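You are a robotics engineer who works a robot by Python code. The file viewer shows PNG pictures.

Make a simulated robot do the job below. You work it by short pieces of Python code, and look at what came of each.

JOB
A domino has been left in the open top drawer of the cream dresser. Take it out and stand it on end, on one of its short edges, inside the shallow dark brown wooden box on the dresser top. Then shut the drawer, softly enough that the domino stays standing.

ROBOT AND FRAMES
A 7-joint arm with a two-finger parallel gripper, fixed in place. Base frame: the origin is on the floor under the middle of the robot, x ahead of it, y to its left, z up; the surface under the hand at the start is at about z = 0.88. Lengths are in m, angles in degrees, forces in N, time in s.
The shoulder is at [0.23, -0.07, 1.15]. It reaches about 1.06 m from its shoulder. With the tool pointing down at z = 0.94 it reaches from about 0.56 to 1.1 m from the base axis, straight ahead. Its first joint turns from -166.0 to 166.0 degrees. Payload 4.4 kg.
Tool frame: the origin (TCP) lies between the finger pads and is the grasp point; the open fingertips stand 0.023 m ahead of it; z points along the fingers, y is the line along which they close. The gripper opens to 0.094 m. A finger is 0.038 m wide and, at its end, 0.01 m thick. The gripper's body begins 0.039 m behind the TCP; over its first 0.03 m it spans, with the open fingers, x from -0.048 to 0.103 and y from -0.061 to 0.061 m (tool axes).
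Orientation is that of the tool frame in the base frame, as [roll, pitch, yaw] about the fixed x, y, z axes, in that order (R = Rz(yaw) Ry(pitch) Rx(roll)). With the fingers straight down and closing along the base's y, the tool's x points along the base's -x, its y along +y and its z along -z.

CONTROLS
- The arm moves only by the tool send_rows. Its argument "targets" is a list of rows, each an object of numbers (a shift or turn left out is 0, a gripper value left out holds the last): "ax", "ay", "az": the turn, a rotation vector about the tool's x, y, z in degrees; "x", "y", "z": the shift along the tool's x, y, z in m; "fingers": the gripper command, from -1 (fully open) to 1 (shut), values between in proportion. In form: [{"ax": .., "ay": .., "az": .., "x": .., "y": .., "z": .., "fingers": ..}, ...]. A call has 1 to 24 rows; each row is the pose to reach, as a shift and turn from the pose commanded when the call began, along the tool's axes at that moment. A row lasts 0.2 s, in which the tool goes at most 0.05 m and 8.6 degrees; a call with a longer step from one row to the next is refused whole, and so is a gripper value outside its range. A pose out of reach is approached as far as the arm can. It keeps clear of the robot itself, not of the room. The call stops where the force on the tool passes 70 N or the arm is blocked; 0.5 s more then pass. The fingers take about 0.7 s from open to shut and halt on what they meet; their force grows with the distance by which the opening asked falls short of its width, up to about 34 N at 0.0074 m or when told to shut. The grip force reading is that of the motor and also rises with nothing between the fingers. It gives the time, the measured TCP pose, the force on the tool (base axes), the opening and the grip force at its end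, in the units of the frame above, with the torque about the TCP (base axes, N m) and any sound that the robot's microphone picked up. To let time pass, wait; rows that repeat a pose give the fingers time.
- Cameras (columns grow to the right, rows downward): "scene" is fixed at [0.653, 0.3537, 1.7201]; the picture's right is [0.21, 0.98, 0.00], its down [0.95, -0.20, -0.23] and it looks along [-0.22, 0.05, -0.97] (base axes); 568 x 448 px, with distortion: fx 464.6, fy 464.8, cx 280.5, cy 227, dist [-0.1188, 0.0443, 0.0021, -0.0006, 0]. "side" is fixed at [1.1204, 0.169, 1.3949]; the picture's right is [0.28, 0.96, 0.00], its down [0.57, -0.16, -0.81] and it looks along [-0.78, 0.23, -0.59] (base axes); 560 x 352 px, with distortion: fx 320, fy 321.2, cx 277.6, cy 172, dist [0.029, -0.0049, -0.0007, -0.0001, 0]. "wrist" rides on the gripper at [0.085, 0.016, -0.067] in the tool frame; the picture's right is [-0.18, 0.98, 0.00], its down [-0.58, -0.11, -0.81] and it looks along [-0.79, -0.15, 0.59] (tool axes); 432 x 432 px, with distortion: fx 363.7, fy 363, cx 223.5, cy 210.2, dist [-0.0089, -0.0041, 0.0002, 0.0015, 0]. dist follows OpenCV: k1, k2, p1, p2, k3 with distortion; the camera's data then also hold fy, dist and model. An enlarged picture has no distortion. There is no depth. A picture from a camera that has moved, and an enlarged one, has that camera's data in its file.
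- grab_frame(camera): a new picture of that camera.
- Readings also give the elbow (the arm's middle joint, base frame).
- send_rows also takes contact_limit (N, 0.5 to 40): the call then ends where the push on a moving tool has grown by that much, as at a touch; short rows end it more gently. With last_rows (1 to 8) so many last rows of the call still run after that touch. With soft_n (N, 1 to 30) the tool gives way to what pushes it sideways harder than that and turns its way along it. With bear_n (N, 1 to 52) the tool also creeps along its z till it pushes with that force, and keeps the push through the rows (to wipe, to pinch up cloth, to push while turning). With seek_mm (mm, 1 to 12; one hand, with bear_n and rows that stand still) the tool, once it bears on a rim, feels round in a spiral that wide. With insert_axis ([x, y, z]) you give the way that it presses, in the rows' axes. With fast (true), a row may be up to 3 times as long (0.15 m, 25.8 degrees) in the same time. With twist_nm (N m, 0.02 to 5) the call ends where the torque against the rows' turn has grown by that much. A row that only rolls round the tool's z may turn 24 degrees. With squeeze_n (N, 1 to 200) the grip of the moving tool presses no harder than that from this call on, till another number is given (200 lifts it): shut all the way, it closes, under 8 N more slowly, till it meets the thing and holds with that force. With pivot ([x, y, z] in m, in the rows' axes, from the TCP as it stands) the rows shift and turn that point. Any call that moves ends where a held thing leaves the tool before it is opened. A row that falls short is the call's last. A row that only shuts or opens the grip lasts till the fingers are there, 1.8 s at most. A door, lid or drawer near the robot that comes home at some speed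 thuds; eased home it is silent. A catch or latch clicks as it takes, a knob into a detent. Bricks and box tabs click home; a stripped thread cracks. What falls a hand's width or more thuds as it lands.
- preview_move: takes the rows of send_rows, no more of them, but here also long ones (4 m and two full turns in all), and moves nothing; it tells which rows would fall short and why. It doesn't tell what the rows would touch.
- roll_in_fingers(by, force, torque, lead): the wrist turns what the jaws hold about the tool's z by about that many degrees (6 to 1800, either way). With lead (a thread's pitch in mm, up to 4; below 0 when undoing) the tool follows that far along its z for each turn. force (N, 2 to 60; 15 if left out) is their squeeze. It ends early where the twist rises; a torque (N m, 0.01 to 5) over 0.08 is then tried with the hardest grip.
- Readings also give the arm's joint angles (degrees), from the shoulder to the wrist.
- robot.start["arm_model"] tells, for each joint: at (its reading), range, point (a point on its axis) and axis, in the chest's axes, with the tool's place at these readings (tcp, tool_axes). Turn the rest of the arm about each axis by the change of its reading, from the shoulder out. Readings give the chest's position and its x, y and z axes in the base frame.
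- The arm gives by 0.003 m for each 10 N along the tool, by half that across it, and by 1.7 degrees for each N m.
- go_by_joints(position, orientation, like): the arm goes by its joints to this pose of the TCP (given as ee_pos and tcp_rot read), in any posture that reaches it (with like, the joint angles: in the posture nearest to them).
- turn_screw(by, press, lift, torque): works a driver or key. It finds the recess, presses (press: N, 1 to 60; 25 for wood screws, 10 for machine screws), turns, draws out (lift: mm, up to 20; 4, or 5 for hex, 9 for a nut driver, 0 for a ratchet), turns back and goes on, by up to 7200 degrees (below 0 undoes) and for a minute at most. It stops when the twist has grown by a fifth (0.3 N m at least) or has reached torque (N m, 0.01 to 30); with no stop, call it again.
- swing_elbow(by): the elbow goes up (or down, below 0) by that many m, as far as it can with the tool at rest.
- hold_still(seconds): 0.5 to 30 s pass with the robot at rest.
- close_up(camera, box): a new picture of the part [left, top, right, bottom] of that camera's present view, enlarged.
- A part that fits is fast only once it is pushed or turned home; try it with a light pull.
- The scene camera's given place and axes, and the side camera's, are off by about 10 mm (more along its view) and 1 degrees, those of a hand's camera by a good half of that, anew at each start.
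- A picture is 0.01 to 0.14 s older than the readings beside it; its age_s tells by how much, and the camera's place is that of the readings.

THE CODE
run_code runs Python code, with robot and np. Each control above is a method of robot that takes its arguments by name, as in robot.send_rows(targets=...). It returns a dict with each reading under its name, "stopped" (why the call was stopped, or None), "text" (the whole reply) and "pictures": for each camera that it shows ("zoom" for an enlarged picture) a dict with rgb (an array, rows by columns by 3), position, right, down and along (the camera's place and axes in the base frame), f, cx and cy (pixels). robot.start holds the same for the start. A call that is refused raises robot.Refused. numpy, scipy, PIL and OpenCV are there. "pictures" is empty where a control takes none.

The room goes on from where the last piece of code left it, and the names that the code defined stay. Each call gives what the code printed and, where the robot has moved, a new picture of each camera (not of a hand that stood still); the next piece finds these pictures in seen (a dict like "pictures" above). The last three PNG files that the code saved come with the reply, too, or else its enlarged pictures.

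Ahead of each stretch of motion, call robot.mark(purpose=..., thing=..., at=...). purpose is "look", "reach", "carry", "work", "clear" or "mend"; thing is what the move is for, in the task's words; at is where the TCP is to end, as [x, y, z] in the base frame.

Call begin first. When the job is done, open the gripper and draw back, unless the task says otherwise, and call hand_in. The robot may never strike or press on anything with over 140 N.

Request:
begin()

```text
The code runs in /workdir/runs/start0.
t: 0.0
ee_pos: [0.2733, 0.5042, 1.1944]
tcp_rot: [-179.9, 0.1, -180.0]
wrist_force: [0.1, -0.1, -0.6]
ft_torque: [0.01, -0.01, -0.03]
gripper_width: 0.0942
grasp_force: 0.0
joint angles: [-83.9, 21.4, 2.5, 102.7, -1.1, 55.9, 86.7]
elbow: [0.2525, 0.1383, 1.5691]
chest position: [0.2311, 0.001, 1.1492]
chest axes: [[1.0, 0.0004, -0.0008], [-0.0004, 1.0, -0.0006], [0.0008, 0.0006, 1.0]]
at 0 s; pictures: scene, wrist, side
```

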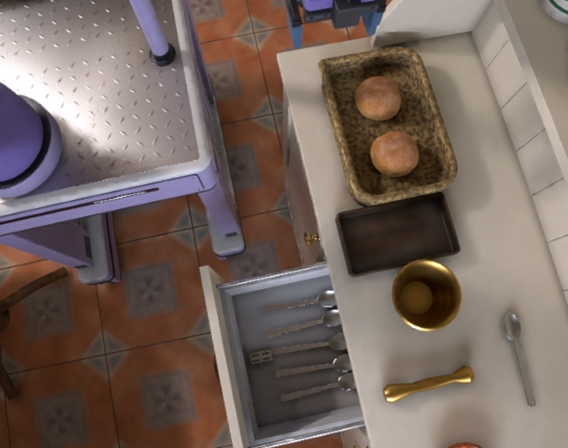

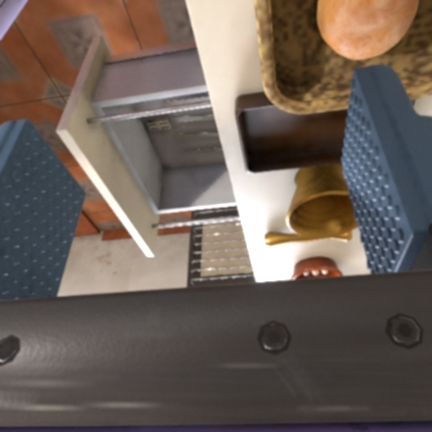

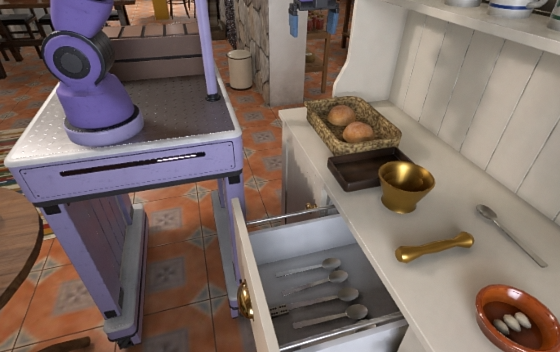

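```python
import cv2
from PIL import Image
print(robot.start.keys())
print(robot.start['arm_model'])
for k,p in robot.start['pictures'].items():
    print(k,{a:b for a,b in p.items() if a!='rgb'})
z1=robot.close_up(camera='scene',box=[225,320,305,390])
z2=robot.close_up(camera='side',box=[245,280,325,340])
z3=robot.close_up(camera='wrist',box=[125,90,205,170])
for z in (z1,z2,z3):
    print(z['text']); print({a:b for a,b in z['pictures']['zoom'].items() if a!='rgb'}, z['pictures']['zoom']['rgb'].shape)
```

```text
dict_keys(['stopped', 'text', 't', 'ee_pos', 'tcp_rot', 'wrist_force', 'ft_torque', 'gripper_width', 'grasp_force', 'joint angles', 'elbow', 'chest position', 'chest axes', 'pictures', 'arm_model'])
{'at': [-83.86, 21.36, 2.45, 102.67, -1.07, 55.94, 86.73], 'range': [[-164.0, 164.0], [-84.0, 118.0], [-147.0, 147.0], [2.0, 147.0], [-164.0, 164.0], [-115.0, 115.0], [-172.0, 172.0]], 'point': [[-0.0008, -0.0706, -0.1596], [-0.001, -0.0707, 0.0004], [0.0044, -0.0201, 0.1308], [0.0192, 0.1368, 0.4197], [0.0276, 0.2697, 0.3805], [0.041, 0.5026, 0.2234], [0.041, 0.5027, 0.1534]], 'axis': [[0.0008, 0.0006, -1.0], [-0.9943, 0.1069, -0.0008], [0.0382, 0.3616, 0.9316], [-0.9976, 0.0672, 0.0148], [0.0475, 0.828, -0.5587], [-0.9984, 0.0568, -0.0008], [0.0008, 0.0016, -1.0]], 'slides': [False, False, False, False, False, False, False], 'tcp': [0.0411, 0.5029, 0.0464], 'tool_axes': [[-1.0, -0.0003, -0.0008], [-0.0003, 1.0, 0.0016], [0.0008, 0.0016, -1.0]]}
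scene {'position': array([0.653 , 0.3537, 1.7201]), 'right': array([0.2078, 0.9782, 0.    ]), 'down': array([ 0.952 , -0.2022, -0.2299]), 'along': array([-0.2249,  0.0478, -0.9732]), 'f': 464.6, 'cx': 280.5, 'cy': 227.0, 'fy': 464.8, 'dist': array([-0.1188,  0.0443,  0.0021, -0.0006,  0.    ]), 'model': 'radial', 'age_s': 0.051}
wrist {'position': array([0.1885, 0.5199, 1.2631]), 'right': array([1.827e-01, 9.831e-01, 3.000e-04]), 'down': array([ 0.5817, -0.1084,  0.8062]), 'along': array([ 0.7926, -0.1471, -0.5917]), 'f': 363.7, 'cx': 223.5, 'cy': 210.2, 'fy': 363.0, 'dist': array([-0.0089, -0.0041,  0.0002,  0.0015,  0.    ]), 'model': 'radial', 'age_s': 0.044}
side {'position': array([1.1204, 0.169 , 1.3949]), 'right': array([0.279 , 0.9603, 0.    ]), 'down': array([ 0.5653, -0.1642, -0.8084]), 'along': array([-0.7763,  0.2255, -0.5887]), 'f': 320.0, 'cx': 277.6, 'cy': 172.0, 'fy': 321.2, 'dist': array([ 0.029 , -0.0049, -0.0007, -0.0001,  0.    ]), 'model': 'radial', 'age_s': 0.071}
6.22 times; it has an f, cx and cy of its own
{'position': array([0.653 , 0.3537, 1.7201]), 'right': array([0.2078, 0.9782, 0.    ]), 'down': array([ 0.952 , -0.2022, -0.2299]), 'along': array([-0.2249,  0.0478, -0.9732]), 'f': 2889.9, 'cx': 381.5, 'cy': -580.5, 'age_s': 0.051} (447, 568, 3)
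5.92 times; it has an f, cx and cy of its own
{'position': array([1.1204, 0.169 , 1.3949]), 'right': array([0.279 , 0.9603, 0.    ]), 'down': array([ 0.5653, -0.1642, -0.8084]), 'along': array([-0.7763,  0.2255, -0.5887]), 'f': 1895.8, 'cx': 236.3, 'cy': -635.6, 'age_s': 0.071} (350, 560, 3)
5.37 times; it has an f, cx and cy of its own
{'position': array([0.1885, 0.5199, 1.2631]), 'right': array([1.827e-01, 9.831e-01, 3.000e-04]), 'down': array([ 0.5817, -0.1084,  0.8062]), 'along': array([ 0.7926, -0.1471, -0.5917]), 'f': 1951.7, 'cx': 530.8, 'cy': 648.1, 'age_s': 0.044} (432, 432, 3)
at 0 s; pictures: 002_zoom.png, 003_zoom.png, 004_zoom.png
```

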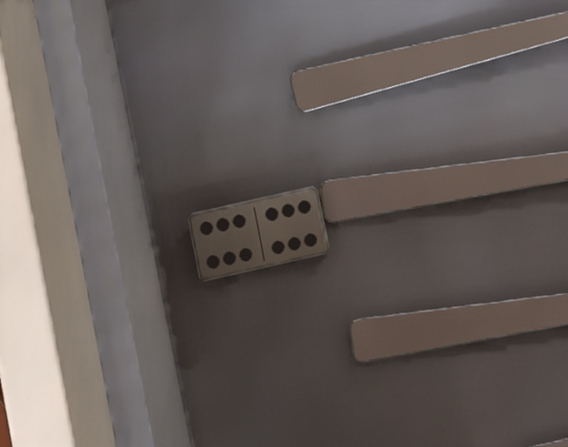

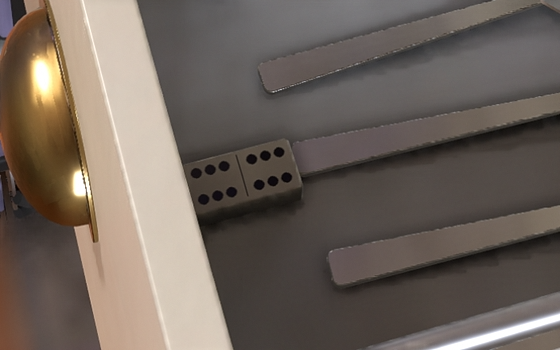

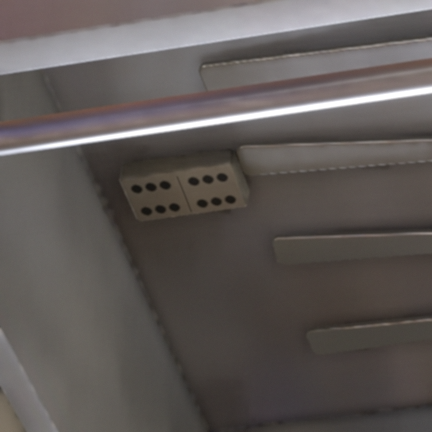

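```python
def ray(p,u,v):
    if 'dist' in p:
        K=np.array([[p['f'],0,p['cx']],[0,p.get('fy',p['f']),p['cy']],[0,0,1]])
        q=cv2.undistortPoints(np.array([[[u,v]]],float),K,np.array(p['dist']))[0,0]
    else:
        q=[(u-p['cx'])/p['f'],(v-p['cy'])/p.get('fy',p['f'])]
    d=q[0]*p['right']+q[1]*p['down']+p['along']
    return np.array(p['position']),d/np.linalg.norm(d)
def tri(*obs):
    A=np.zeros((3,3));b=np.zeros(3);rs=[ray(*o) for o in obs]
    for o,d in rs:
        M=np.eye(3)-np.outer(d,d);A+=M;b+=M@o
    x=np.linalg.solve(A,b)
    return x.round(4),[round(float(np.linalg.norm(np.cross(x-o,d))),4) for o,d in rs]
def onz(p,u,v,z):
    o,d=ray(p,u,v);return (o+d*(z-o[2])/d[2]).round(4)
def proj(p,X):
    X=np.array(X,float)-p['position'];c=np.array([X@p['right'],X@p['down'],X@p['along']])
    K=np.array([[p['f'],0,p['cx']],[0,p.get('fy',p['f']),p['cy']],[0,0,1]])
    return cv2.projectPoints(c[None],np.zeros(3),np.zeros(3),K,np.array(p.get('dist',np.zeros(5))))[0][0,0]
Z1,Z2,Z3=[z['pictures']['zoom'] for z in (z1,z2,z3)]
P0=robot.start['pictures']
# pips: (scene, side, wrist)
pp=[((206,228),(196,173),(137,188)),((305,207),(279,151),(222,177)),((213,262),(204,199),(146,211)),((311,240),(286,178),(230,199))]
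for a,b,c in pp:
    print(tri((Z1,*a),(Z2,*b),(Z3,*c)),tri((Z1,*a),(Z2,*b)),tri((Z1,*a),(Z3,*c)),tri((Z2,*b),(Z3,*c)))
def zoom(cam,box):
    return robot.close_up(camera=cam,box=box)['pictures']['zoom']
A1=zoom('scene',[180,240,420,448])
A2=zoom('side',[200,180,440,350])
A3=zoom('wrist',[40,20,280,270])
```

```text
(array([0.6818, 0.2758, 0.6425]), [0.0072, 0.0031, 0.0099]) (array([0.6824, 0.2805, 0.6379]), [0.0022, 0.0022]) (array([0.6794, 0.2755, 0.6466]), [0.0084, 0.0084]) (array([0.6815, 0.272 , 0.6425]), [0.0064, 0.0064])
(array([0.6822, 0.3121, 0.6432]), [0.0072, 0.0035, 0.0103]) (array([0.6827, 0.3173, 0.6383]), [0.0019, 0.0019]) (array([0.6797, 0.3114, 0.6474]), [0.0086, 0.0086]) (array([0.6822, 0.3083, 0.6432]), [0.0068, 0.0068])
(array([0.6939, 0.2757, 0.6426]), [0.0074, 0.0033, 0.0103]) (array([0.6945, 0.2807, 0.6376]), [0.0021, 0.0021]) (array([0.6913, 0.2754, 0.6471]), [0.0087, 0.0087]) (array([0.6938, 0.2719, 0.6426]), [0.0067, 0.0067])
(array([0.6942, 0.3116, 0.6424]), [0.0074, 0.0035, 0.0104]) (array([0.6944, 0.3169, 0.6364]), [0.002, 0.002]) (array([0.6913, 0.3111, 0.6473]), [0.0087, 0.0087]) (array([0.6944, 0.3077, 0.6424]), [0.0068, 0.0068])
at 0 s; pictures: 005_zoom.png, 006_zoom.png, 007_zoom.png
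```

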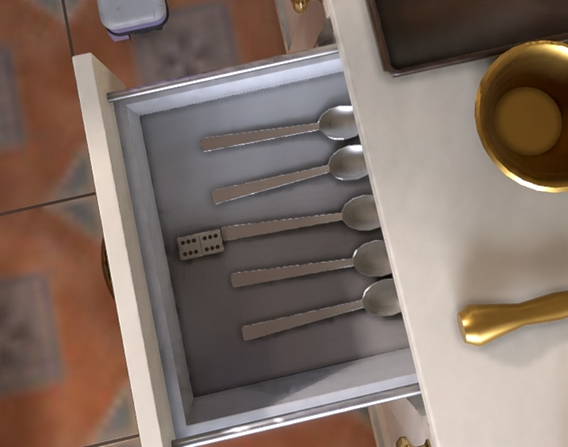

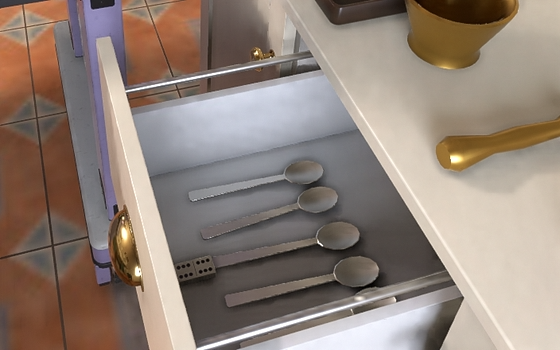

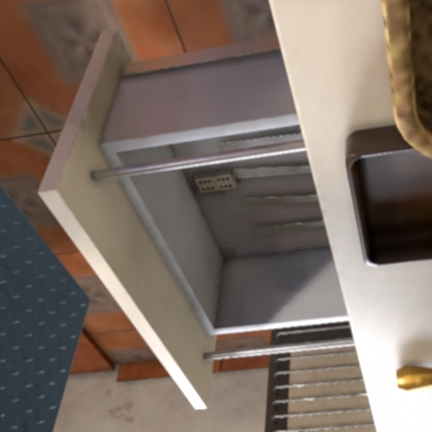

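```python
B1=zoom('scene',[180,245,270,315])
B2=zoom('side',[210,185,300,245])
B3=zoom('wrist',[45,85,125,165])
```

```text
at 0 s; pictures: 008_zoom.png, 009_zoom.png, 010_zoom.png
```

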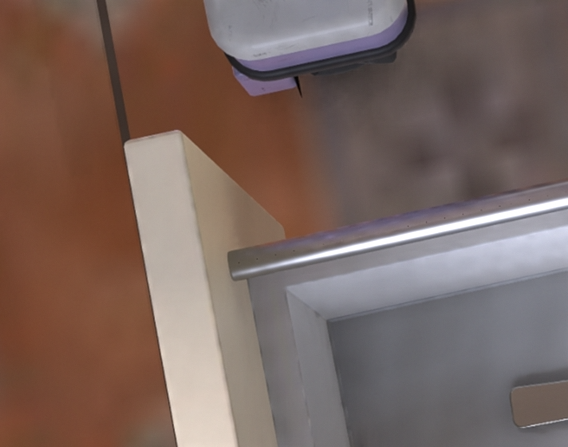

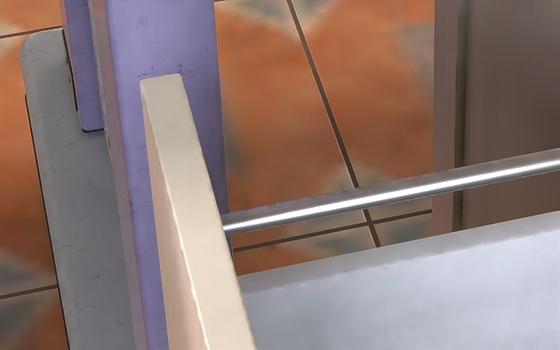

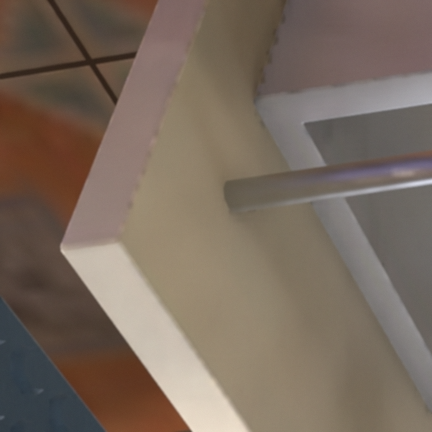

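```python
C1=zoom('scene',[320,180,475,300])
C2=zoom('side',[315,135,445,215])
C3=zoom('wrist',[225,70,365,210])
```

```text
at 0 s; pictures: 011_zoom.png, 012_zoom.png, 013_zoom.png
```

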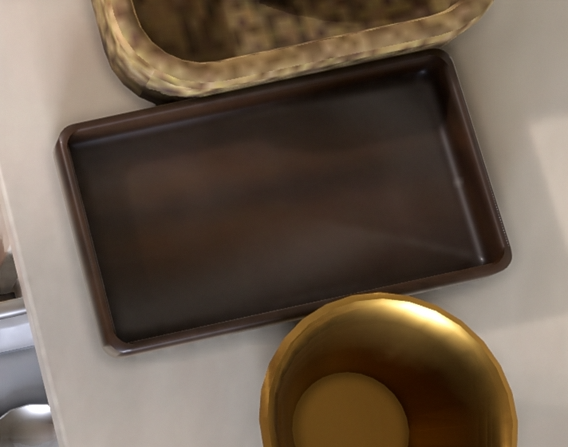

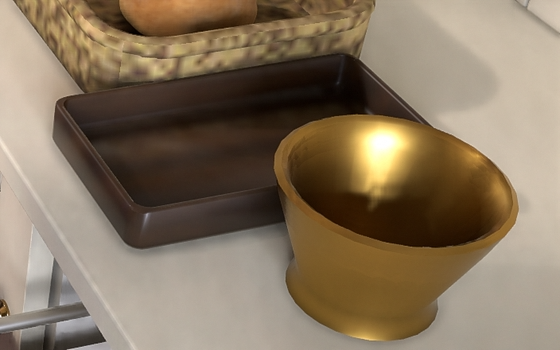

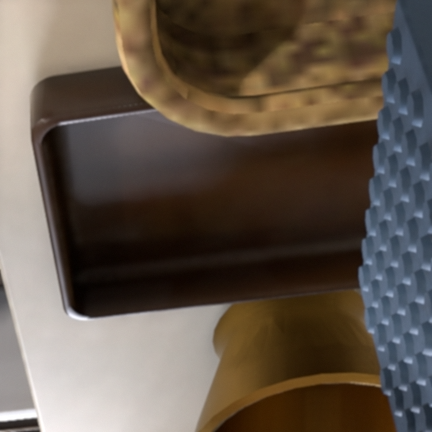

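```python
D1=zoom('scene',[275,0,395,80])
D2=zoom('side',[270,0,360,55])
D3=zoom('side',[215,255,335,350])
```

```text
at 0 s; pictures: 014_zoom.png, 015_zoom.png, 016_zoom.png
```

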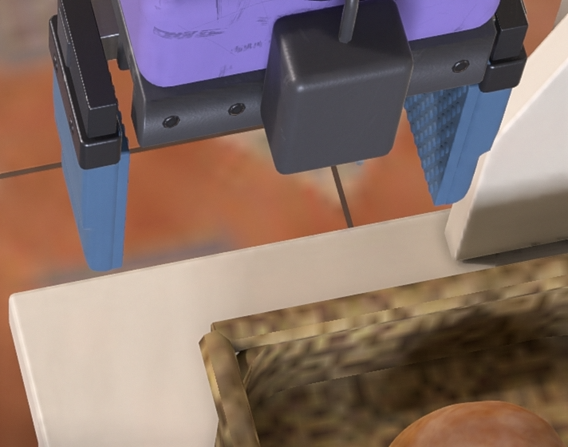

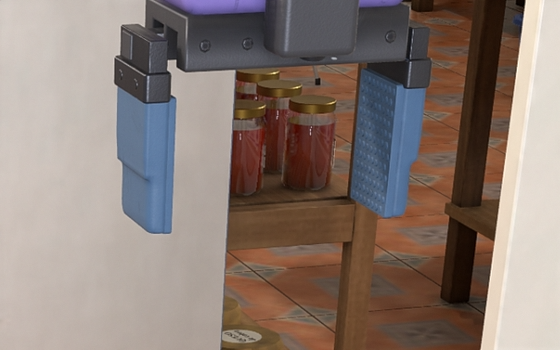

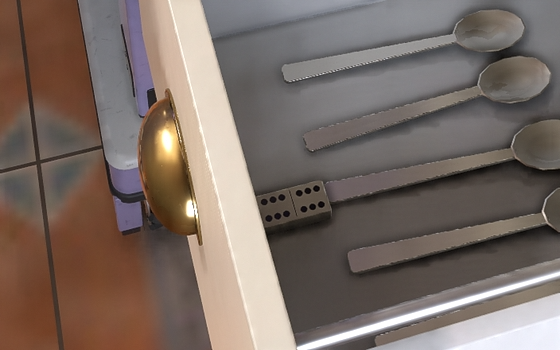

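```python
tcp=np.array([0.2733,0.5042,1.1944])
for sy in(-1,1):
  for yy in (0.047,0.057):
    for xx in(-0.019,0.019):
        X=tcp+[xx,sy*yy,-0.023]
        print(sy,yy,xx,proj(D1,X).round(),proj(D2,X).round(),proj(P0['wrist'],X).round())
E1=zoom('wrist',[0,100,130,230])
E2=zoom('wrist',[310,50,432,180])
E3=zoom('wrist',[120,170,250,300])
```

```text
-1 0.047 -0.019 [ 87. 176.] [128. 248.] [ 68. 120.]
-1 0.047 0.019 [115. 287.] [156. 270.] [117. 193.]
-1 0.057 -0.019 [ 54. 182.] [106. 249.] [ 40. 125.]
-1 0.057 0.019 [ 82. 293.] [134. 272.] [ 94. 196.]
1 0.047 -0.019 [395. 119.] [329. 232.] [376.  71.]
1 0.047 0.019 [427. 228.] [364. 254.] [361. 164.]
1 0.057 -0.019 [427. 113.] [350. 231.] [414.  66.]
1 0.057 0.019 [460. 222.] [385. 252.] [389. 160.]
at 0 s; pictures: 017_zoom.png, 018_zoom.png, 019_zoom.png
```

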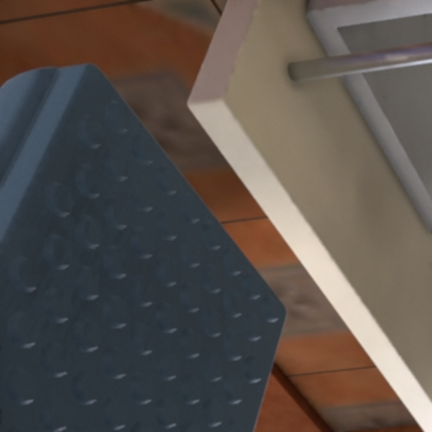

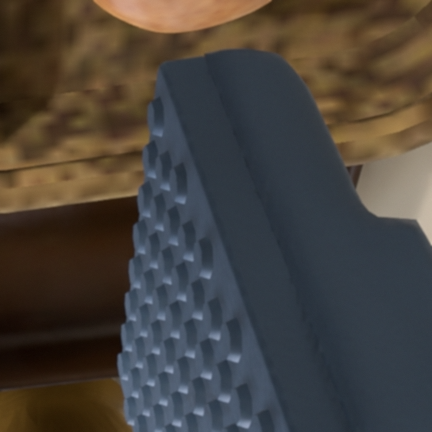

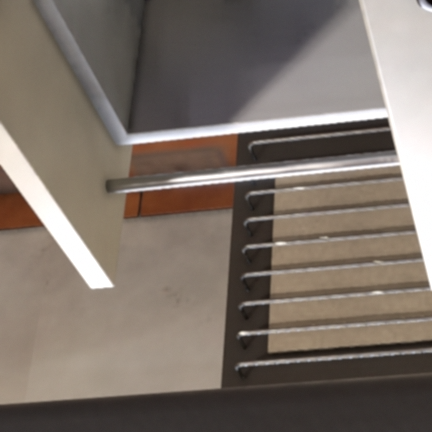

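```python
from scipy.optimize import least_squares
from scipy.spatial.transform import Rotation as Rot
for p in (Z1,A1,B1,C1,D1,P0['scene']): p['cam']='scene'
for p in (Z2,A2,B2,C2,D2,D3,P0['side']): p['cam']='side'
R0=Rot.from_euler('xyz',robot.start['tcp_rot'],degrees=True).as_matrix()
for p in (Z3,A3,B3,C3,E1,E2,E3,P0['wrist']): p['cam']='wrist'; p['Rt']=R0
CAL={'scene':np.zeros(6),'side':np.zeros(6),'wrist':np.zeros(6)}
def corr(p,cal=None):
    cal=CAL if cal is None else cal
    c=cal[p['cam']];q=dict(p)
    Rt=p.get('Rt',np.eye(3))
    dR=Rot.from_rotvec(Rt@c[3:]).as_matrix()
    q['position']=p['position']+Rt@c[:3]
    for k in('right','down','along'): q[k]=dR@p[k]
    return q
def T(*obs): return tri(*[(corr(o[0]),o[1],o[2]) for o in obs])
def OZ(p,u,v,z): return onz(corr(p),u,v,z)
def PR(p,X): return proj(corr(p),X)
pts={}
for i,(a,b,c) in enumerate(pp): pts['pip%d'%i]=[(Z1,*a),(Z2,*b),(Z3,*c)]
pts['fr_out']=[(B1,124,142),(B2,140,79),(B3,62,248)]
pts['fr_in']=[(B1,180,130),(B2,180,73),(B3,121,242)]
pts['rail0']=[(B1,231,266),(B3,228,196)]
pts['boxin_top']=[(B1,287,290),(B3,305,123)]
pts['sp4a']=[(Z1,352,320),(Z2,327,250),(Z3,273,238)]
pts['sp4b']=[(Z1,356,362),(Z2,334,281),(Z3,279,265)]
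pts['sp2a']=[(Z1,291,72),(Z2,258,64),(Z3,200,66)]
fing={(-1,1):[(D1,122,268),(D2,171,233),(E1,286,312)],(-1,-1):[(E1,95,65)],(1,1):[(D1,436,204),(D2,385,217),(E2,128,368)],(1,-1):[(D2,352,198),(E2,162,63)]}
def ang(p,u,v,X):
    o,d=ray(p,u,v);e=X-o;e/=np.linalg.norm(e)
    r=e-d
    return np.array([r@p['right'],r@p['down'],r@p['along']])
def BA(extra=None):
    names=list(pts)
    x0=np.concatenate([np.zeros(18),[0.048,0.019,0.023]]+[tri(*pts[n])[0] for n in names])
    def f(x):
        cal={'scene':x[:6],'side':x[6:12],'wrist':x[12:18]}
        r=[x[0:3]/0.008,x[3:6]/0.012,x[6:9]/0.008,x[9:12]/0.012,x[12:15]/0.005,x[15:18]/0.007,(x[18:21]-[0.048,0.019,0.023])/0.001]
        X={n:x[21+3*i:24+3*i] for i,n in enumerate(names)}
        for n in names:
            for p,u,v in pts[n]: r.append(ang(corr(p,cal),u,v,X[n])*p['f']/(1.5 if 'dist' not in p else 0.8))
        for (sy,sx),ob in fing.items():
            F=tcp+R0@np.array([-sx*x[19],sy*x[18],x[20]])
            for p,u,v in ob: r.append(ang(corr(p,cal),u,v,F)*p['f']/(6 if p['cam']=='wrist' else 3))
        if extra: r.append(np.array(extra(X)))
        return np.concatenate(r)
    s=least_squares(f,x0,x_scale=0.01)
    x=s.x;CAL.update({'scene':x[:6],'side':x[6:12],'wrist':x[12:18]})
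    sd=np.sqrt(np.diag(np.linalg.inv(s.jac.T@s.jac)))
    print('cost',s.cost);print({k:v.round(4) for k,v in CAL.items()},x[18:21].round(4))
    for i,n in enumerate(names): print(n,x[21+3*i:24+3*i].round(4),sd[21+3*i:24+3*i].round(4),T(*pts[n])[1])
BA(lambda X:[(X['fr_out'][2]-X['fr_in'][2])/0.001,(X['sp4a'][2]-X['sp2a'][2])/0.001])
```

```text
cost 8.70760047067082
{'scene': array([ 0.0048, -0.0041,  0.0038, -0.0047, -0.0025, -0.0058]), 'side': array([-0.002 , -0.0011, -0.0085, -0.0003, -0.0071,  0.0059]), 'wrist': array([-0.0051,  0.0079,  0.0035,  0.0006, -0.0033, -0.0024])} [0.0482 0.0183 0.0228]
pip0 [0.6904 0.273  0.6368] [0.0038 0.0034 0.0051] [0.0002, 0.0001, 0.0001]
pip1 [0.6907 0.3094 0.6374] [0.0038 0.0034 0.0051] [0.0, 0.0001, 0.0001]
pip2 [0.7025 0.273  0.6371] [0.0039 0.0035 0.0052] [0.0001, 0.0003, 0.0002]
pip3 [0.7027 0.309  0.6368] [0.0038 0.0034 0.0051] [0.0003, 0.0002, 0.0002]
fr_out [0.5026 0.2227 0.8545] [0.0025 0.0026 0.0031] [0.0002, 0.0003, 0.0003]
fr_in [0.5031 0.2399 0.8547] [0.0025 0.0025 0.0031] [0.0003, 0.0002, 0.0004]
rail0 [0.5383 0.2398 0.795 ] [0.0028 0.0028 0.0037] [0.0006, 0.0006]
boxin_top [0.5452 0.2522 0.7545] [0.0029 0.0028 0.004 ] [0.0, 0.0]
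sp4a [0.7333 0.3175 0.6288] [0.004  0.0035 0.0052] [0.0001, 0.0001, 0.0]
sp4b [0.7475 0.3159 0.6303] [0.0041 0.0035 0.0053] [0.0003, 0.0003, 0.0002]
sp2a [0.6429 0.3143 0.6288] [0.0036 0.0033 0.0051] [0.0004, 0.0, 0.0004]
at 0 s; pictures: none, as the robot has not moved
```

```python
print('domino corners',[OZ(Z1,u,v,0.637) for u,v in [(189,213),(316,185),(329,251),(201,281)]])
print('domino wrist',[OZ(Z3,u,v,0.637) for u,v in [(118,177),(232,163),(247,206),(137,222)]])
print('floor corner',OZ(B1,328,321,0.627), 'floor-front edge',OZ(Z1,108,0,0.627),OZ(Z1,190,440,0.627),OZ(Z3,80,150,0.627),OZ(Z3,205,430,0.627))
print('floor far corner',T((A1,192,398),(A3,222,258)))
print('far top inner',T((A1,187,428),(E3,127,133)))
print('front far corner',OZ(E3,91,288,0.8545),OZ(E3,113,286,0.8545))
print('front edge',OZ(A1,141,445,0.8545),OZ(A1,162,445,0.8545),OZ(D3,251,349,0.8545),OZ(D3,296,349,0.8545))
print('far rail',T((A1,174,443),(E3,108,186)))
print('top edge',[OZ(P0['scene'],u,v,0.88) for u,v in [(278,54),(369,447)]],OZ(D1,10,296,0.88),OZ(A1,325,0,0.88),OZ(A1,432,445,0.88),OZ(A2,287,2,0.88),OZ(A2,505,349,0.88),OZ(A3,270,2,0.88),OZ(A3,368,430,0.88))
print('top corner',T((D1,10,296),(P0['side'],279,110)))
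print('box corners',T((C1,62,128),(C2,56,98),(C3,33,124)),T((C1,112,352),(C2,136,212),(C3,68,318)),T((C1,447,48),(C2,349,53)),)
print('box rim',[OZ(C1,u,v,0.91) for u,v in [(60,126),(112,354),(450,45),(516,268)]])
print('box bottom corner', OZ(C2,131,248,0.88),OZ(C2,52,138,0.88),OZ(C3,34,82,0.88))
print('mortar', T((P0['scene'],426.5,295),(P0['side'],406.5,177)), )
print('basket corner',T((C1,160,85),(C2,105,35),(C3,170,118)))
print('handle',OZ(A1,103,265,0.75),OZ(D3,140,150,0.75))
F1=zoom('scene',[190,330,270,400])
F2=zoom('side',[260,0,560,200])
F3=zoom('scene',[330,0,568,300])
```

```text
domino corners [array([0.6838, 0.2678, 0.637 ]), array([0.6841, 0.3149, 0.637 ]), array([0.7077, 0.3147, 0.637 ]), array([0.708 , 0.2673, 0.637 ])]
domino wrist [array([0.6834, 0.2675, 0.637 ]), array([0.6848, 0.3153, 0.637 ]), array([0.7075, 0.3146, 0.637 ]), array([0.7076, 0.267 , 0.637 ])]
floor corner [0.5451 0.2523 0.627 ] floor-front edge [0.6026 0.2528 0.627 ] [0.7615 0.2517 0.627 ] [0.6751 0.253  0.627 ] [0.8454 0.2505 0.627 ]
floor far corner (array([0.8489, 0.249 , 0.6212]), [0.0005, 0.0005])
far top inner (array([0.8506, 0.2506, 0.7517]), [0.0009, 0.0009])
front far corner [0.8875 0.2224 0.8545] [0.8876 0.2384 0.8545]
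front edge [0.8352 0.2219 0.8545] [0.8389 0.2389 0.8545] [0.8783 0.2199 0.8545] [0.8836 0.2384 0.8545]
far rail (array([0.8515, 0.2413, 0.7955]), [0.0009, 0.0009])
top edge [array([0.1027, 0.4621, 0.88  ]), array([0.8772, 0.4542, 0.88  ])] [0.1018 0.4604 0.88  ] [0.5055 0.4557 0.88  ] [0.8798 0.4549 0.88  ] [0.5283 0.4573 0.88  ] [0.9563 0.4533 0.88  ] [0.3714 0.4611 0.88  ] [0.941  0.4476 0.88  ]
top corner (array([0.103 , 0.4613, 0.8812]), [0.0011, 0.0011])
box corners (array([0.4698, 0.4925, 0.9094]), [0.0006, 0.0006, 0.0007]) (array([0.5853, 0.4905, 0.9078]), [0.0007, 0.0009, 0.0003]) (array([0.47  , 0.6977, 0.9069]), [0.0004, 0.0004])
box rim [array([0.4682, 0.4921, 0.91  ]), array([0.5865, 0.4892, 0.91  ]), array([0.4694, 0.6981, 0.91  ]), array([0.5879, 0.6962, 0.91  ])]
box bottom corner [0.5832 0.4933 0.88  ] [0.4717 0.4924 0.88  ] [0.4726 0.4923 0.88  ]
mortar (array([0.6483, 0.5996, 0.9516]), [0.0014, 0.0014])
basket corner (array([0.4574, 0.5381, 0.9358]), [0.0075, 0.0096, 0.0049])
handle [0.6908 0.2011 0.75  ] [0.7037 0.1953 0.75  ]
at 0 s; pictures: 020_zoom.png, 021_zoom.png, 022_zoom.png
```

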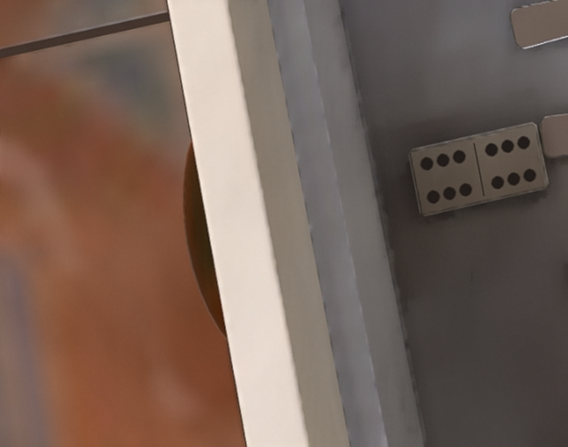

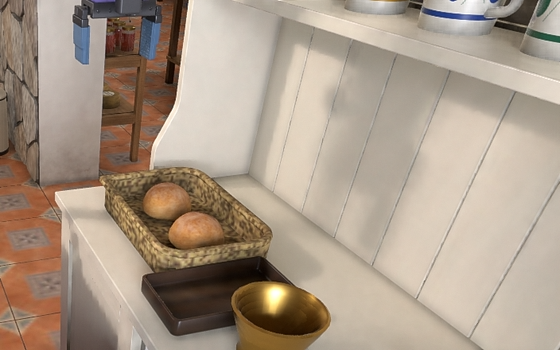

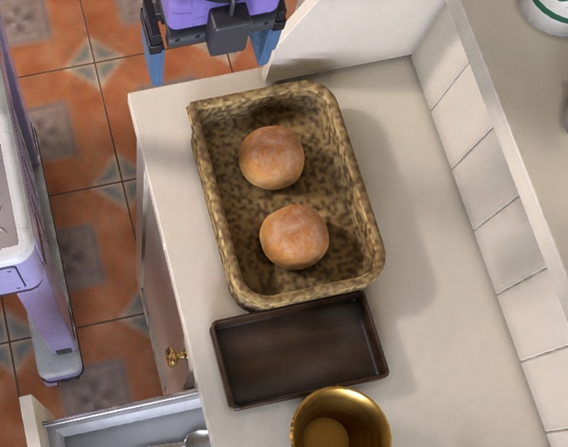

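```python
def tool(X,pos=tcp,R=R0): return (R.T@(np.array(X)-pos)).round(4)
for n,o in {'blk_lo_l':[(D1,278,172),(D2,274,56)],'blk_lo_r':[(D1,393,155),(D2,355,53)],'rail_l':[(D1,143,148),(D2,186,70)],'scr1':[(D1,171,122),(D2,205,45)],'scr3':[(D1,460,66),(D2,391,36)],'carr':[(D1,80,166),(D2,143,103)]}.items():
    X,e=T(*o);print(n,tool(X),e)
from scipy.spatial.transform import Slerp
def Rlean(th,yaw=0):
    t=np.radians(th)
    z=np.array([0,-np.sin(t),-np.cos(t)]);x=np.array([0,np.cos(t),-np.sin(t)]);y=np.cross(z,x)
    return Rot.from_euler('z',yaw,degrees=True).as_matrix()@np.c_[x,y,z]
cmd={'p':tcp.copy(),'R':R0.copy()}
def fw(w): return float(np.clip(1-2*w/0.094,-1,1))
def mkrows(poses,c=None):
    c=c or cmd;rows=[]
    for q in poses:
        p,R=q[0],q[1]
        d=c['R'].T@(np.array(p)-c['p']);a=Rot.from_matrix(c['R'].T@R).as_rotvec(degrees=True)
        r=dict(x=float(d[0]),y=float(d[1]),z=float(d[2]),ax=float(a[0]),ay=float(a[1]),az=float(a[2]))
        if len(q)>2 and q[2] is not None: r['fingers']=float(q[2])
        rows.append(r)
    return rows
def steps(poses,c=None):
    c=c or cmd;p0,Rr=c['p'],c['R'];o=[]
    for q in poses:
        o.append((round(float(np.linalg.norm(np.array(q[0])-p0)),4),round(float(np.degrees(Rot.from_matrix(Rr.T@q[1]).magnitude())),1)));p0,Rr=np.array(q[0]),q[1]
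    return o
def ease(n,a=0.3,b=0.3):
    t=(np.arange(n)+0.5)/n
    v=np.minimum(1,np.minimum(t/a if a else 1,(1-t)/b if b else 1));s=np.cumsum(v*np.ones(n));return s/s[-1]
def line(p1,R1,n,c=None,a=0.3,b=0.3):
    c=c or cmd;sl=Slerp([0,1],Rot.from_matrix([c['R'],R1]))
    return [[c['p']+(np.array(p1)-c['p'])*s,sl(min(s,1)).as_matrix()] for s in ease(n,a,b)]
def tag(r):
    Rt=Rot.from_euler('xyz',r['tcp_rot'],degrees=True).as_matrix()
    st['p']=np.array(r['ee_pos']);st['R']=Rt;st['q']=r['joint angles']
    for k,p in r['pictures'].items():
        p['cam']=k
        if k=='wrist':p['Rt']=Rt
st={'p':tcp,'R':R0}
def run(poses,**kw):
    r=robot.send_rows(targets=mkrows(poses),**kw);tag(r)
    if r['stopped']: cmd['p'],cmd['R']=st['p'].copy(),st['R'].copy()
    else: cmd['p'],cmd['R']=np.array(poses[-1][0]),poses[-1][1]
    print(r['text']);return r
def zoom(cam,box):
    p=robot.close_up(camera=cam,box=box)['pictures']['zoom'];p['cam']=cam
    if cam=='wrist':p['Rt']=st['R']
    return p
H=np.array([0.696,0.29,0.93])
path=line(H,Rlean(25),18)
for i,q in enumerate(path): q.append(-1+(fw(0.044)+1)*min(1,(i+1)/10))
print(steps(path))
print(robot.preview_move(targets=mkrows(path))['text'])
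print(robot.preview_move(targets=mkrows([(H,Rlean(25)),([0.696,0.303,0.657],Rlean(28)),([0.696,0.29,0.95],Rlean(28)),([0.6,0.4,1.02],Rlean(-20)),([0.533,0.58,0.98],Rlean(-62)),([0.533,0.58,0.92],Rlean(-62))]))['text'])
```

```text
blk_lo_l [-0.0456 -0.0166 -0.0465] [0.0012, 0.0012]
blk_lo_r [-0.0476  0.015  -0.0465] [0.0001, 0.0001]
rail_l [-0.0265 -0.0468 -0.0398] [0.0001, 0.0001]
scr1 [-0.0269 -0.0396 -0.0484] [0.0001, 0.0001]
scr3 [-0.0268  0.0387 -0.0483] [0.0005, 0.0005]
carr [-0.019  -0.0618 -0.0273] [0.0, 0.0]
[(0.004, 0.7), (0.0119, 2.0), (0.0199, 3.4), (0.0278, 4.8), (0.0358, 6.1), (0.043, 7.3), (0.043, 7.3), (0.043, 7.3), (0.043, 7.3), (0.043, 7.3), (0.043, 7.3), (0.043, 7.3), (0.043, 7.3), (0.0358, 6.1), (0.0278, 4.8), (0.0199, 3.4), (0.0119, 2.0), (0.004, 0.7)]
every row is in reach
every row is in reach
at 0 s; pictures: scene, wrist, side
```

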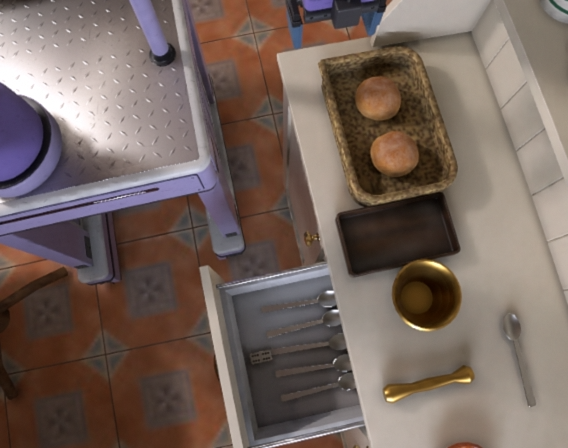

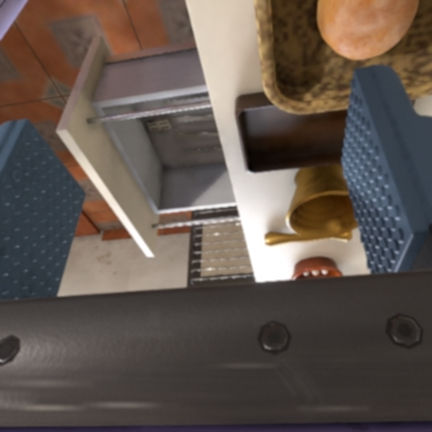

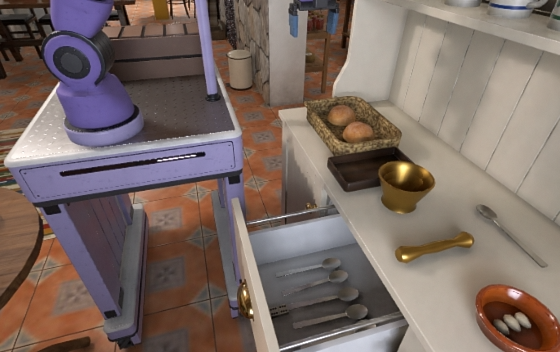

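```python
robot.mark(purpose='reach',thing='domino',at=[0.696,0.303,0.657])
r=run(path)
```

```text
t: 4.8
ee_pos: [0.6938, 0.2908, 0.9295]
tcp_rot: [-179.7, 25.1, 89.9]
wrist_force: [-0.3, -0.9, -0.4]
ft_torque: [0.02, 0.02, 0.04]
gripper_width: 0.0442
grasp_force: 0.2
joint angles: [-62.3, 53.3, -27.2, 98.6, 4.4, 49.1, 128.7]
elbow: [0.4317, 0.272, 1.3992]
joints allow a turn about the tool's z of: [90.0, -350.0]
chest position: [0.2316, 0.0009, 1.1491]
chest axes: [[1.0, 0.0, -0.0013], [0.0, 1.0, -0.0007], [0.0013, 0.0007, 1.0]]
at 5 s; pictures: scene, wrist, side
```

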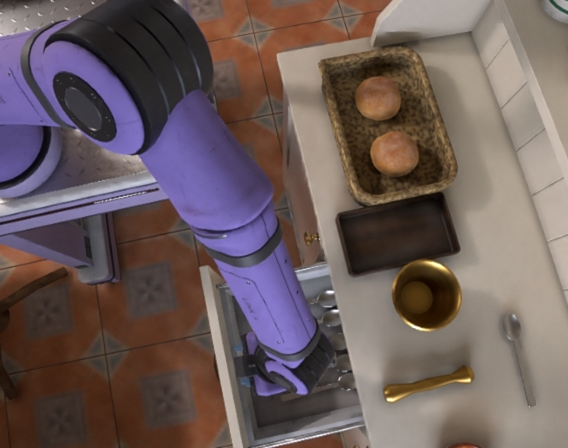

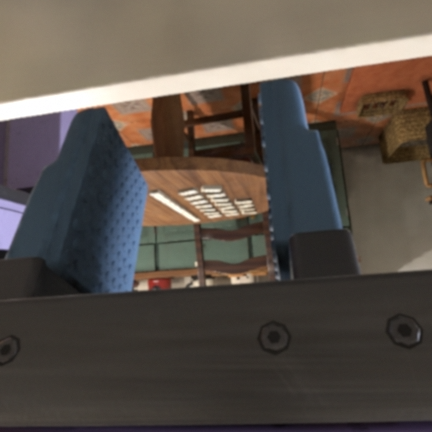

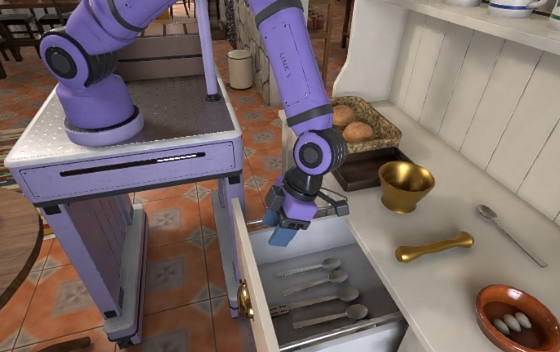

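```python
G1=zoom('side',[230,110,400,260])
G2=zoom('side',[255,175,365,255])
G3=zoom('scene',[225,300,365,410])
```

```text
at 5 s; pictures: 028_zoom.png, 029_zoom.png, 030_zoom.png
```

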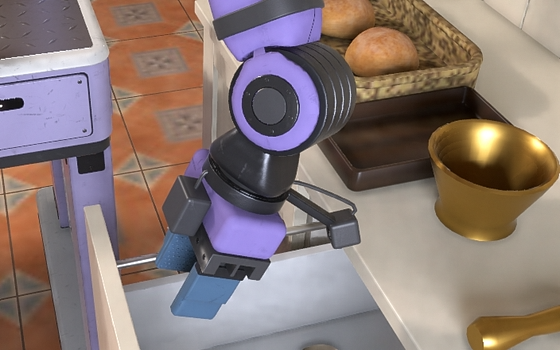

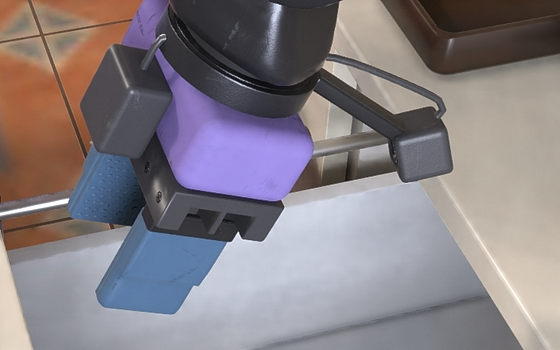

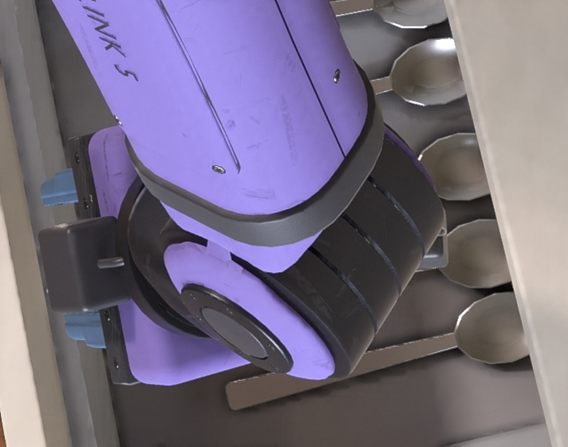

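```python
AM=robot.start['arm_model'];CH=np.array(robot.start['chest position'])
def fk(q):
    Rr=np.eye(3);t=np.zeros(3);P=[];A=[]
    for i in range(7):
        p=np.array(AM['point'][i]);a=np.array(AM['axis'][i]);a=a/np.linalg.norm(a)
        P.append(Rr@p+t+CH);A.append(Rr@a)
        Ri=Rot.from_rotvec(a*np.radians(q[i]-AM['at'][i])).as_matrix()
        t=t+Rr@(p-Ri@p);Rr=Rr@Ri
    return np.array(P),np.array(A),Rr@np.array(AM['tcp'])+t+CH,Rr@np.array(AM['tool_axes']).T
P,A,tp,TR=fk(st['q']);print(P.round(3),A.round(3),tp.round(4))
def onx(p,u,v,x):
    o,d=ray(corr(p),u,v);return (o+d*(x-o[0])/d[0]).round(4)
def ony(p,u,v,y):
    o,d=ray(corr(p),u,v);return (o+d*(y-o[1])/d[1]).round(4)
c,e=T((G1,269,105),(G3,236,333));print('cap',c,e,(c-P[5]),(c-P[5])@A[5])
def rd(p,u,v,P0_,a):
    o,d=ray(corr(p),u,v);n=np.cross(d,a);n/=np.linalg.norm(n)
    M=np.c_[d,-a];s=np.linalg.lstsq(M,P0_-o,rcond=None)[0]
    return round(abs((P0_-o)@n),4),round(s[1],4)
print('wrist rad',rd(G3,352,372,P[5],A[5]),rd(G3,443,215,P[5],A[5]),rd(G1,345,125,P[5],A[5]))
print('fore rad',rd(G3,382,120,P[5],A[4]),rd(G3,128,160,P[5],A[4]),rd(G3,330,0,P[5],A[4]),rd(G1,325,5,P[5],A[4]),rd(G1,213,25,P[5],A[4]))
for u,v in [(451,172),(447,122),(403,183),(443,100)]:
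    X=onx(G2,u,v,0.72);print('cam',X,tool(X,st['p'],st['R']))
for u,v in [(97,303),(176,314),(191,285),(202,284),(225,242),(145,230)]:
    X=onx(G2,u,v,0.6938+0.028);print('fing',X,tool(X,st['p'],st['R']))
for u,v,x in [(100,152,0.709),(130,90,0.709),(168,95,0.709)]:
    X=onx(G2,u,v,x);print('blk',X,tool(X,st['p'],st['R']))
print('top underside',ony(G1,400,322,0.456),ony(G2,530,345,0.456))
def ik(p,R,q0):
    q=np.array(q0,float)
    for it in range(60):
        P,A,tp,TR=fk(q)
        e=np.r_[np.array(p)-tp,Rot.from_matrix(R@TR.T).as_rotvec()]
        J=np.array([np.r_[np.cross(A[i],tp-P[i]),A[i]] for i in range(7)]).T
        q+=np.degrees(np.linalg.pinv(J)@e*0.3)
    return q
for th in (25,28,30,33):
    q=ik([0.696,0.303,0.657],Rlean(th),st['q']);P,A,_,_=fk(q)
    print(th,q.round(),P[3].round(3),P[5].round(3),A[5].round(2),A[4].round(2))
```

```text
[[ 0.23  -0.07   0.99 ]
 [ 0.23  -0.07   1.15 ]
 [ 0.282  0.03   1.233]
 [ 0.431  0.272  1.399]
 [ 0.528  0.323  1.314]
 [ 0.694  0.365  1.091]
 [ 0.694  0.335  1.027]] [[ 0.001  0.001 -1.   ]
 [-0.885  0.465 -0.   ]
 [ 0.372  0.71   0.598]
 [-0.66   0.655 -0.367]
 [ 0.589  0.15  -0.794]
 [-0.623  0.71  -0.328]
 [-0.003 -0.422 -0.907]] [0.6937 0.2903 0.9304]
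cap [0.718  0.337  1.1015] [0.0004, 0.0004] [ 0.02368269 -0.0279522   0.01058555] -0.03807544092688738
wrist rad (np.float64(0.0368), np.float64(-0.0267)) (np.float64(0.0347), np.float64(0.0347)) (np.float64(0.0376), np.float64(0.0567))
fore rad (np.float64(0.0391), np.float64(-0.0442)) (np.float64(0.0371), np.float64(-0.0823)) (np.float64(0.0376), np.float64(-0.1075)) (np.float64(0.0403), np.float64(-0.054)) (np.float64(0.0404), np.float64(-0.0657))
cam [0.72   0.4264 0.9489] [ 0.1146  0.0256 -0.0752]
cam [0.72   0.4199 0.9802] [ 0.0954  0.0254 -0.1008]
cam [0.72   0.4033 0.9483] [ 0.0939  0.0257 -0.0649]
cam [0.72   0.4161 0.9936] [ 0.0863  0.0254 -0.1114]
fing [0.7218 0.263  0.9155] [-0.0192  0.0282  0.0243]
fing [0.7218 0.299  0.8969] [0.0213 0.0281 0.0259]
fing [0.7218 0.3056 0.9139] [0.0201 0.028  0.0077]
fing [0.7218 0.3107 0.913 ] [0.0251 0.028  0.0063]
fing [0.7218 0.3204 0.9367] [ 0.0238  0.0278 -0.0192]
fing [0.7218 0.2844 0.9543] [-0.0163  0.0279 -0.0199]
blk [0.709  0.2688 0.9912] [-0.0461  0.015  -0.0466]
blk [0.709  0.2816 1.0214] [-0.0473  0.0148 -0.0794]
blk [0.709  0.2974 1.0151] [-0.0303  0.0148 -0.0804]
top underside [0.7567 0.456  0.8825] [0.7634 0.456  0.8725]
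25 [-58.  82. -21.  81.   9.  38. 133.] [0.489 0.32  1.173] [0.696 0.378 0.817] [-0.68  0.66 -0.31] [ 0.45  0.05 -0.89]
28 [-59.  83. -22.  79.   8.  42. 135.] [0.482 0.325 1.165] [0.696 0.386 0.813] [-0.7   0.63 -0.33] [ 0.47  0.06 -0.88]
30 [-60.  84. -23.  78.   8.  44. 136.] [0.478 0.327 1.159] [0.696 0.391 0.81 ] [-0.71  0.61 -0.35] [ 0.49  0.07 -0.87]
33 [-61.  85. -24.  76.   7.  47. 137.] [0.473 0.331 1.149] [0.696 0.399 0.805] [-0.73  0.57 -0.37] [ 0.5   0.08 -0.86]
at 5 s; pictures: none, as the robot has not moved
```

```python
RG=Rlean(28)
path=line([0.697,0.301,0.685],RG,12,a=0.25,b=0.4)
print(steps(path))
r=run(path)
I1=zoom('wrist',[80,0,300,220])
I2=zoom('side',[245,265,345,335])
I3=zoom('scene',[225,320,305,390])
```

```text
[(0.005, 0.1), (0.0151, 0.2), (0.0252, 0.3), (0.0303, 0.4), (0.0303, 0.4), (0.0303, 0.4), (0.0303, 0.4), (0.0284, 0.3), (0.0221, 0.3), (0.0158, 0.2), (0.0095, 0.1), (0.0032, 0.0)]
t: 7.5
ee_pos: [0.6939, 0.3028, 0.6836]
tcp_rot: [179.9, 27.7, 89.9]
wrist_force: [0.8, 0.1, -0.2]
ft_torque: [0.03, 0.0, -0.02]
gripper_width: 0.0442
grasp_force: 0.1
joint angles: [-60.3, 80.1, -23.5, 82.6, 9.4, 41.2, 133.2]
elbow: [0.4751, 0.3261, 1.1931]
joints allow a turn about the tool's z of: [70.0, -350.0]
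chest position: [0.2316, 0.0011, 1.1491]
chest axes: [[1.0, 0.0, -0.0013], [0.0, 1.0, -0.0008], [0.0013, 0.0008, 1.0]]
at 7 s; pictures: scene, wrist, side, 032_zoom.png, 033_zoom.png, 034_zoom.png
```

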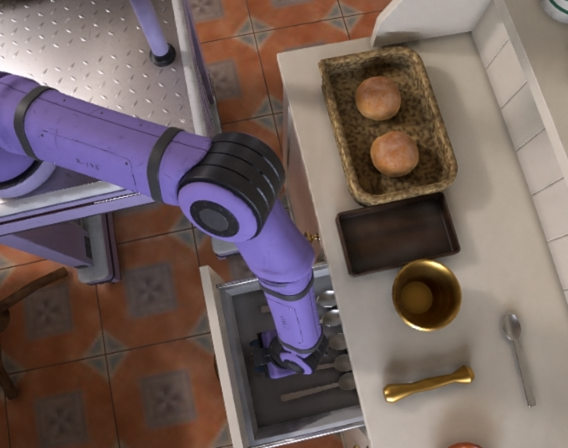

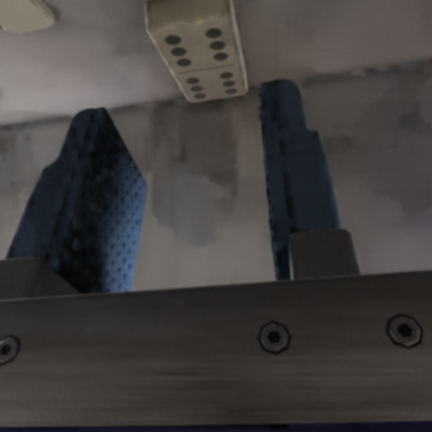

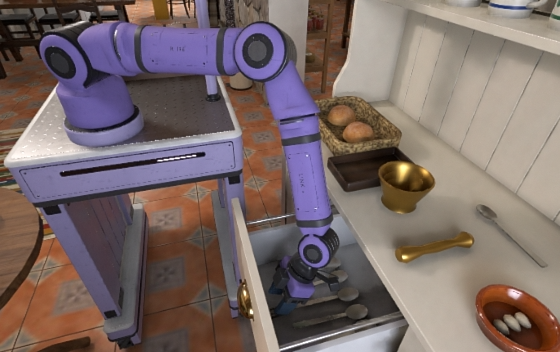

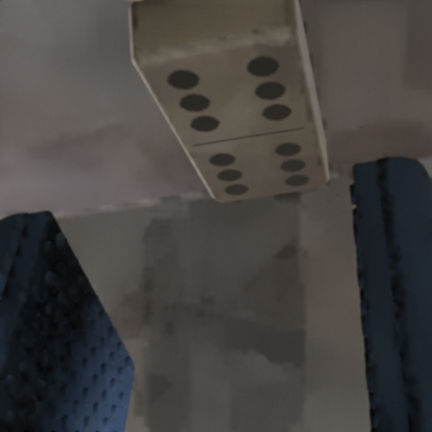

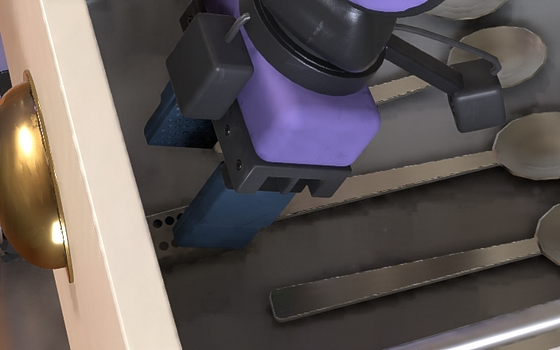

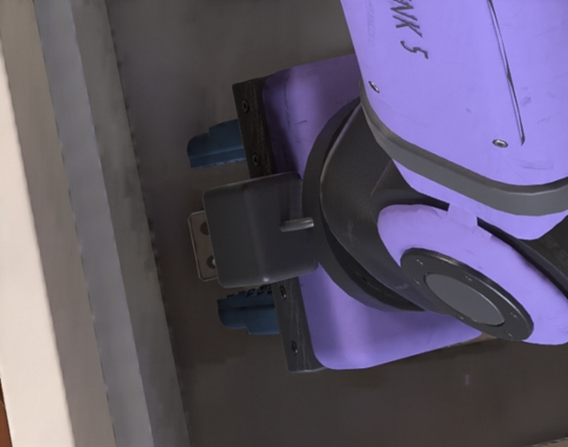

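```python
for n,uv in {'pip0':(236,189),'pip1':(183,79),'pip2':(297,180),'pip3':(263,66)}.items(): pts[n].append((I1,*uv))
ex=lambda X:[(X['fr_out'][2]-X['fr_in'][2])/0.001,(X['sp4a'][2]-X['sp2a'][2])/0.001]+[(X['pip%d'%i][2]-X['pip0'][2])/0.0003 for i in (1,2,3)]
BA(ex)
zt=np.mean([T(*pts['pip%d'%i])[0][2] for i in range(4)]);print(zt)
cs=[OZ(I1,u,v,zt) for u,v in [(134,64),(299,37),(329,186),(216,203)]];print(cs)
print('bottom',ony(I1,130,2,cs[0][1]))
print('wall base',ony(I1,60,215,cs[2][1]-0.015),ony(I1,200,196,cs[2][1]-0.015))
for sy in(-1,1):
  for sx in (-1,1):
    F=st['p']+st['R']@np.array([sx*0.0185,sy*0.023,0.023]);print(sy,sx,F.round(4),PR(I1,F).round(),PR(I2,F).round(),PR(I3,F).round())
print('side view of thickness',OZ(Z2,302,188,zt),onx(Z2,301,200,OZ(Z2,302,188,zt)[0]))
X=OZ(Z3,118,177,zt);print(X,onx(Z3,122,164,X[0]))
```

```text
cost 9.784559505500075
{'scene': array([ 0.0042, -0.0037,  0.0072, -0.0053, -0.0066, -0.0041]), 'side': array([ 0.0004, -0.0014, -0.0054,  0.0001, -0.0102,  0.007 ]), 'wrist': array([-0.0046,  0.0078,  0.0039,  0.0012, -0.0084, -0.0037])} [0.0482 0.0184 0.0229]
pip0 [0.6944 0.2726 0.638 ] [0.0006 0.0021 0.0015] [0.0002, 0.0002, 0.0002, 0.0001]
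pip1 [0.6948 0.3092 0.638 ] [0.0006 0.0019 0.0015] [0.0, 0.0002, 0.0002, 0.0002]
pip2 [0.7066 0.2726 0.6381] [0.0005 0.0021 0.0014] [0.0001, 0.0003, 0.0003, 0.0]
pip3 [0.7068 0.3088 0.638 ] [0.0005 0.002  0.0015] [0.0003, 0.0002, 0.0002, 0.0001]
fr_out [0.5054 0.222  0.8548] [0.0009 0.0014 0.0013] [0.0002, 0.0003, 0.0003]
fr_in [0.5058 0.2393 0.855 ] [0.0008 0.0014 0.0013] [0.0003, 0.0002, 0.0004]
rail0 [0.5414 0.2392 0.7954] [0.0008 0.0016 0.0015] [0.0006, 0.0006]
boxin_top [0.5485 0.2517 0.7549] [0.0008 0.0017 0.0016] [0.0, 0.0]
sp4a [0.7375 0.3173 0.6298] [0.0007 0.0021 0.0017] [0.0001, 0.0001, 0.0]
sp4b [0.7517 0.3158 0.6315] [0.0007 0.0021 0.0018] [0.0003, 0.0003, 0.0002]
sp2a [0.6469 0.314  0.6296] [0.0007 0.002  0.0017] [0.0004, 0.0, 0.0004]
0.63805
[array([0.6893, 0.3145, 0.638 ]), array([0.7128, 0.3136, 0.638 ]), array([0.7125, 0.2676, 0.638 ]), array([0.6891, 0.2679, 0.638 ])]
bottom [0.6892 0.3145 0.6283]
wall base [0.6476 0.2526 0.6276] [0.682  0.2526 0.6284]
-1 -1 [0.6709 0.2758 0.6718] [126. 366.] [150. 141.] [196. 163.]
-1 1 [0.671  0.3085 0.6546] [ 38. 211.] [214. 145.] [288. 142.]
1 -1 [0.7169 0.2757 0.6719] [366. 337.] [175. 225.] [222. 296.]
1 1 [0.717  0.3085 0.6547] [344. 163.] [241. 228.] [315. 272.]
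side view of thickness [0.7132 0.3138 0.638 ] [0.7132 0.3136 0.6289]
[0.6874 0.2672 0.638 ] [0.6874 0.2679 0.6302]
at 7 s; pictures: none, as the robot has not moved
```

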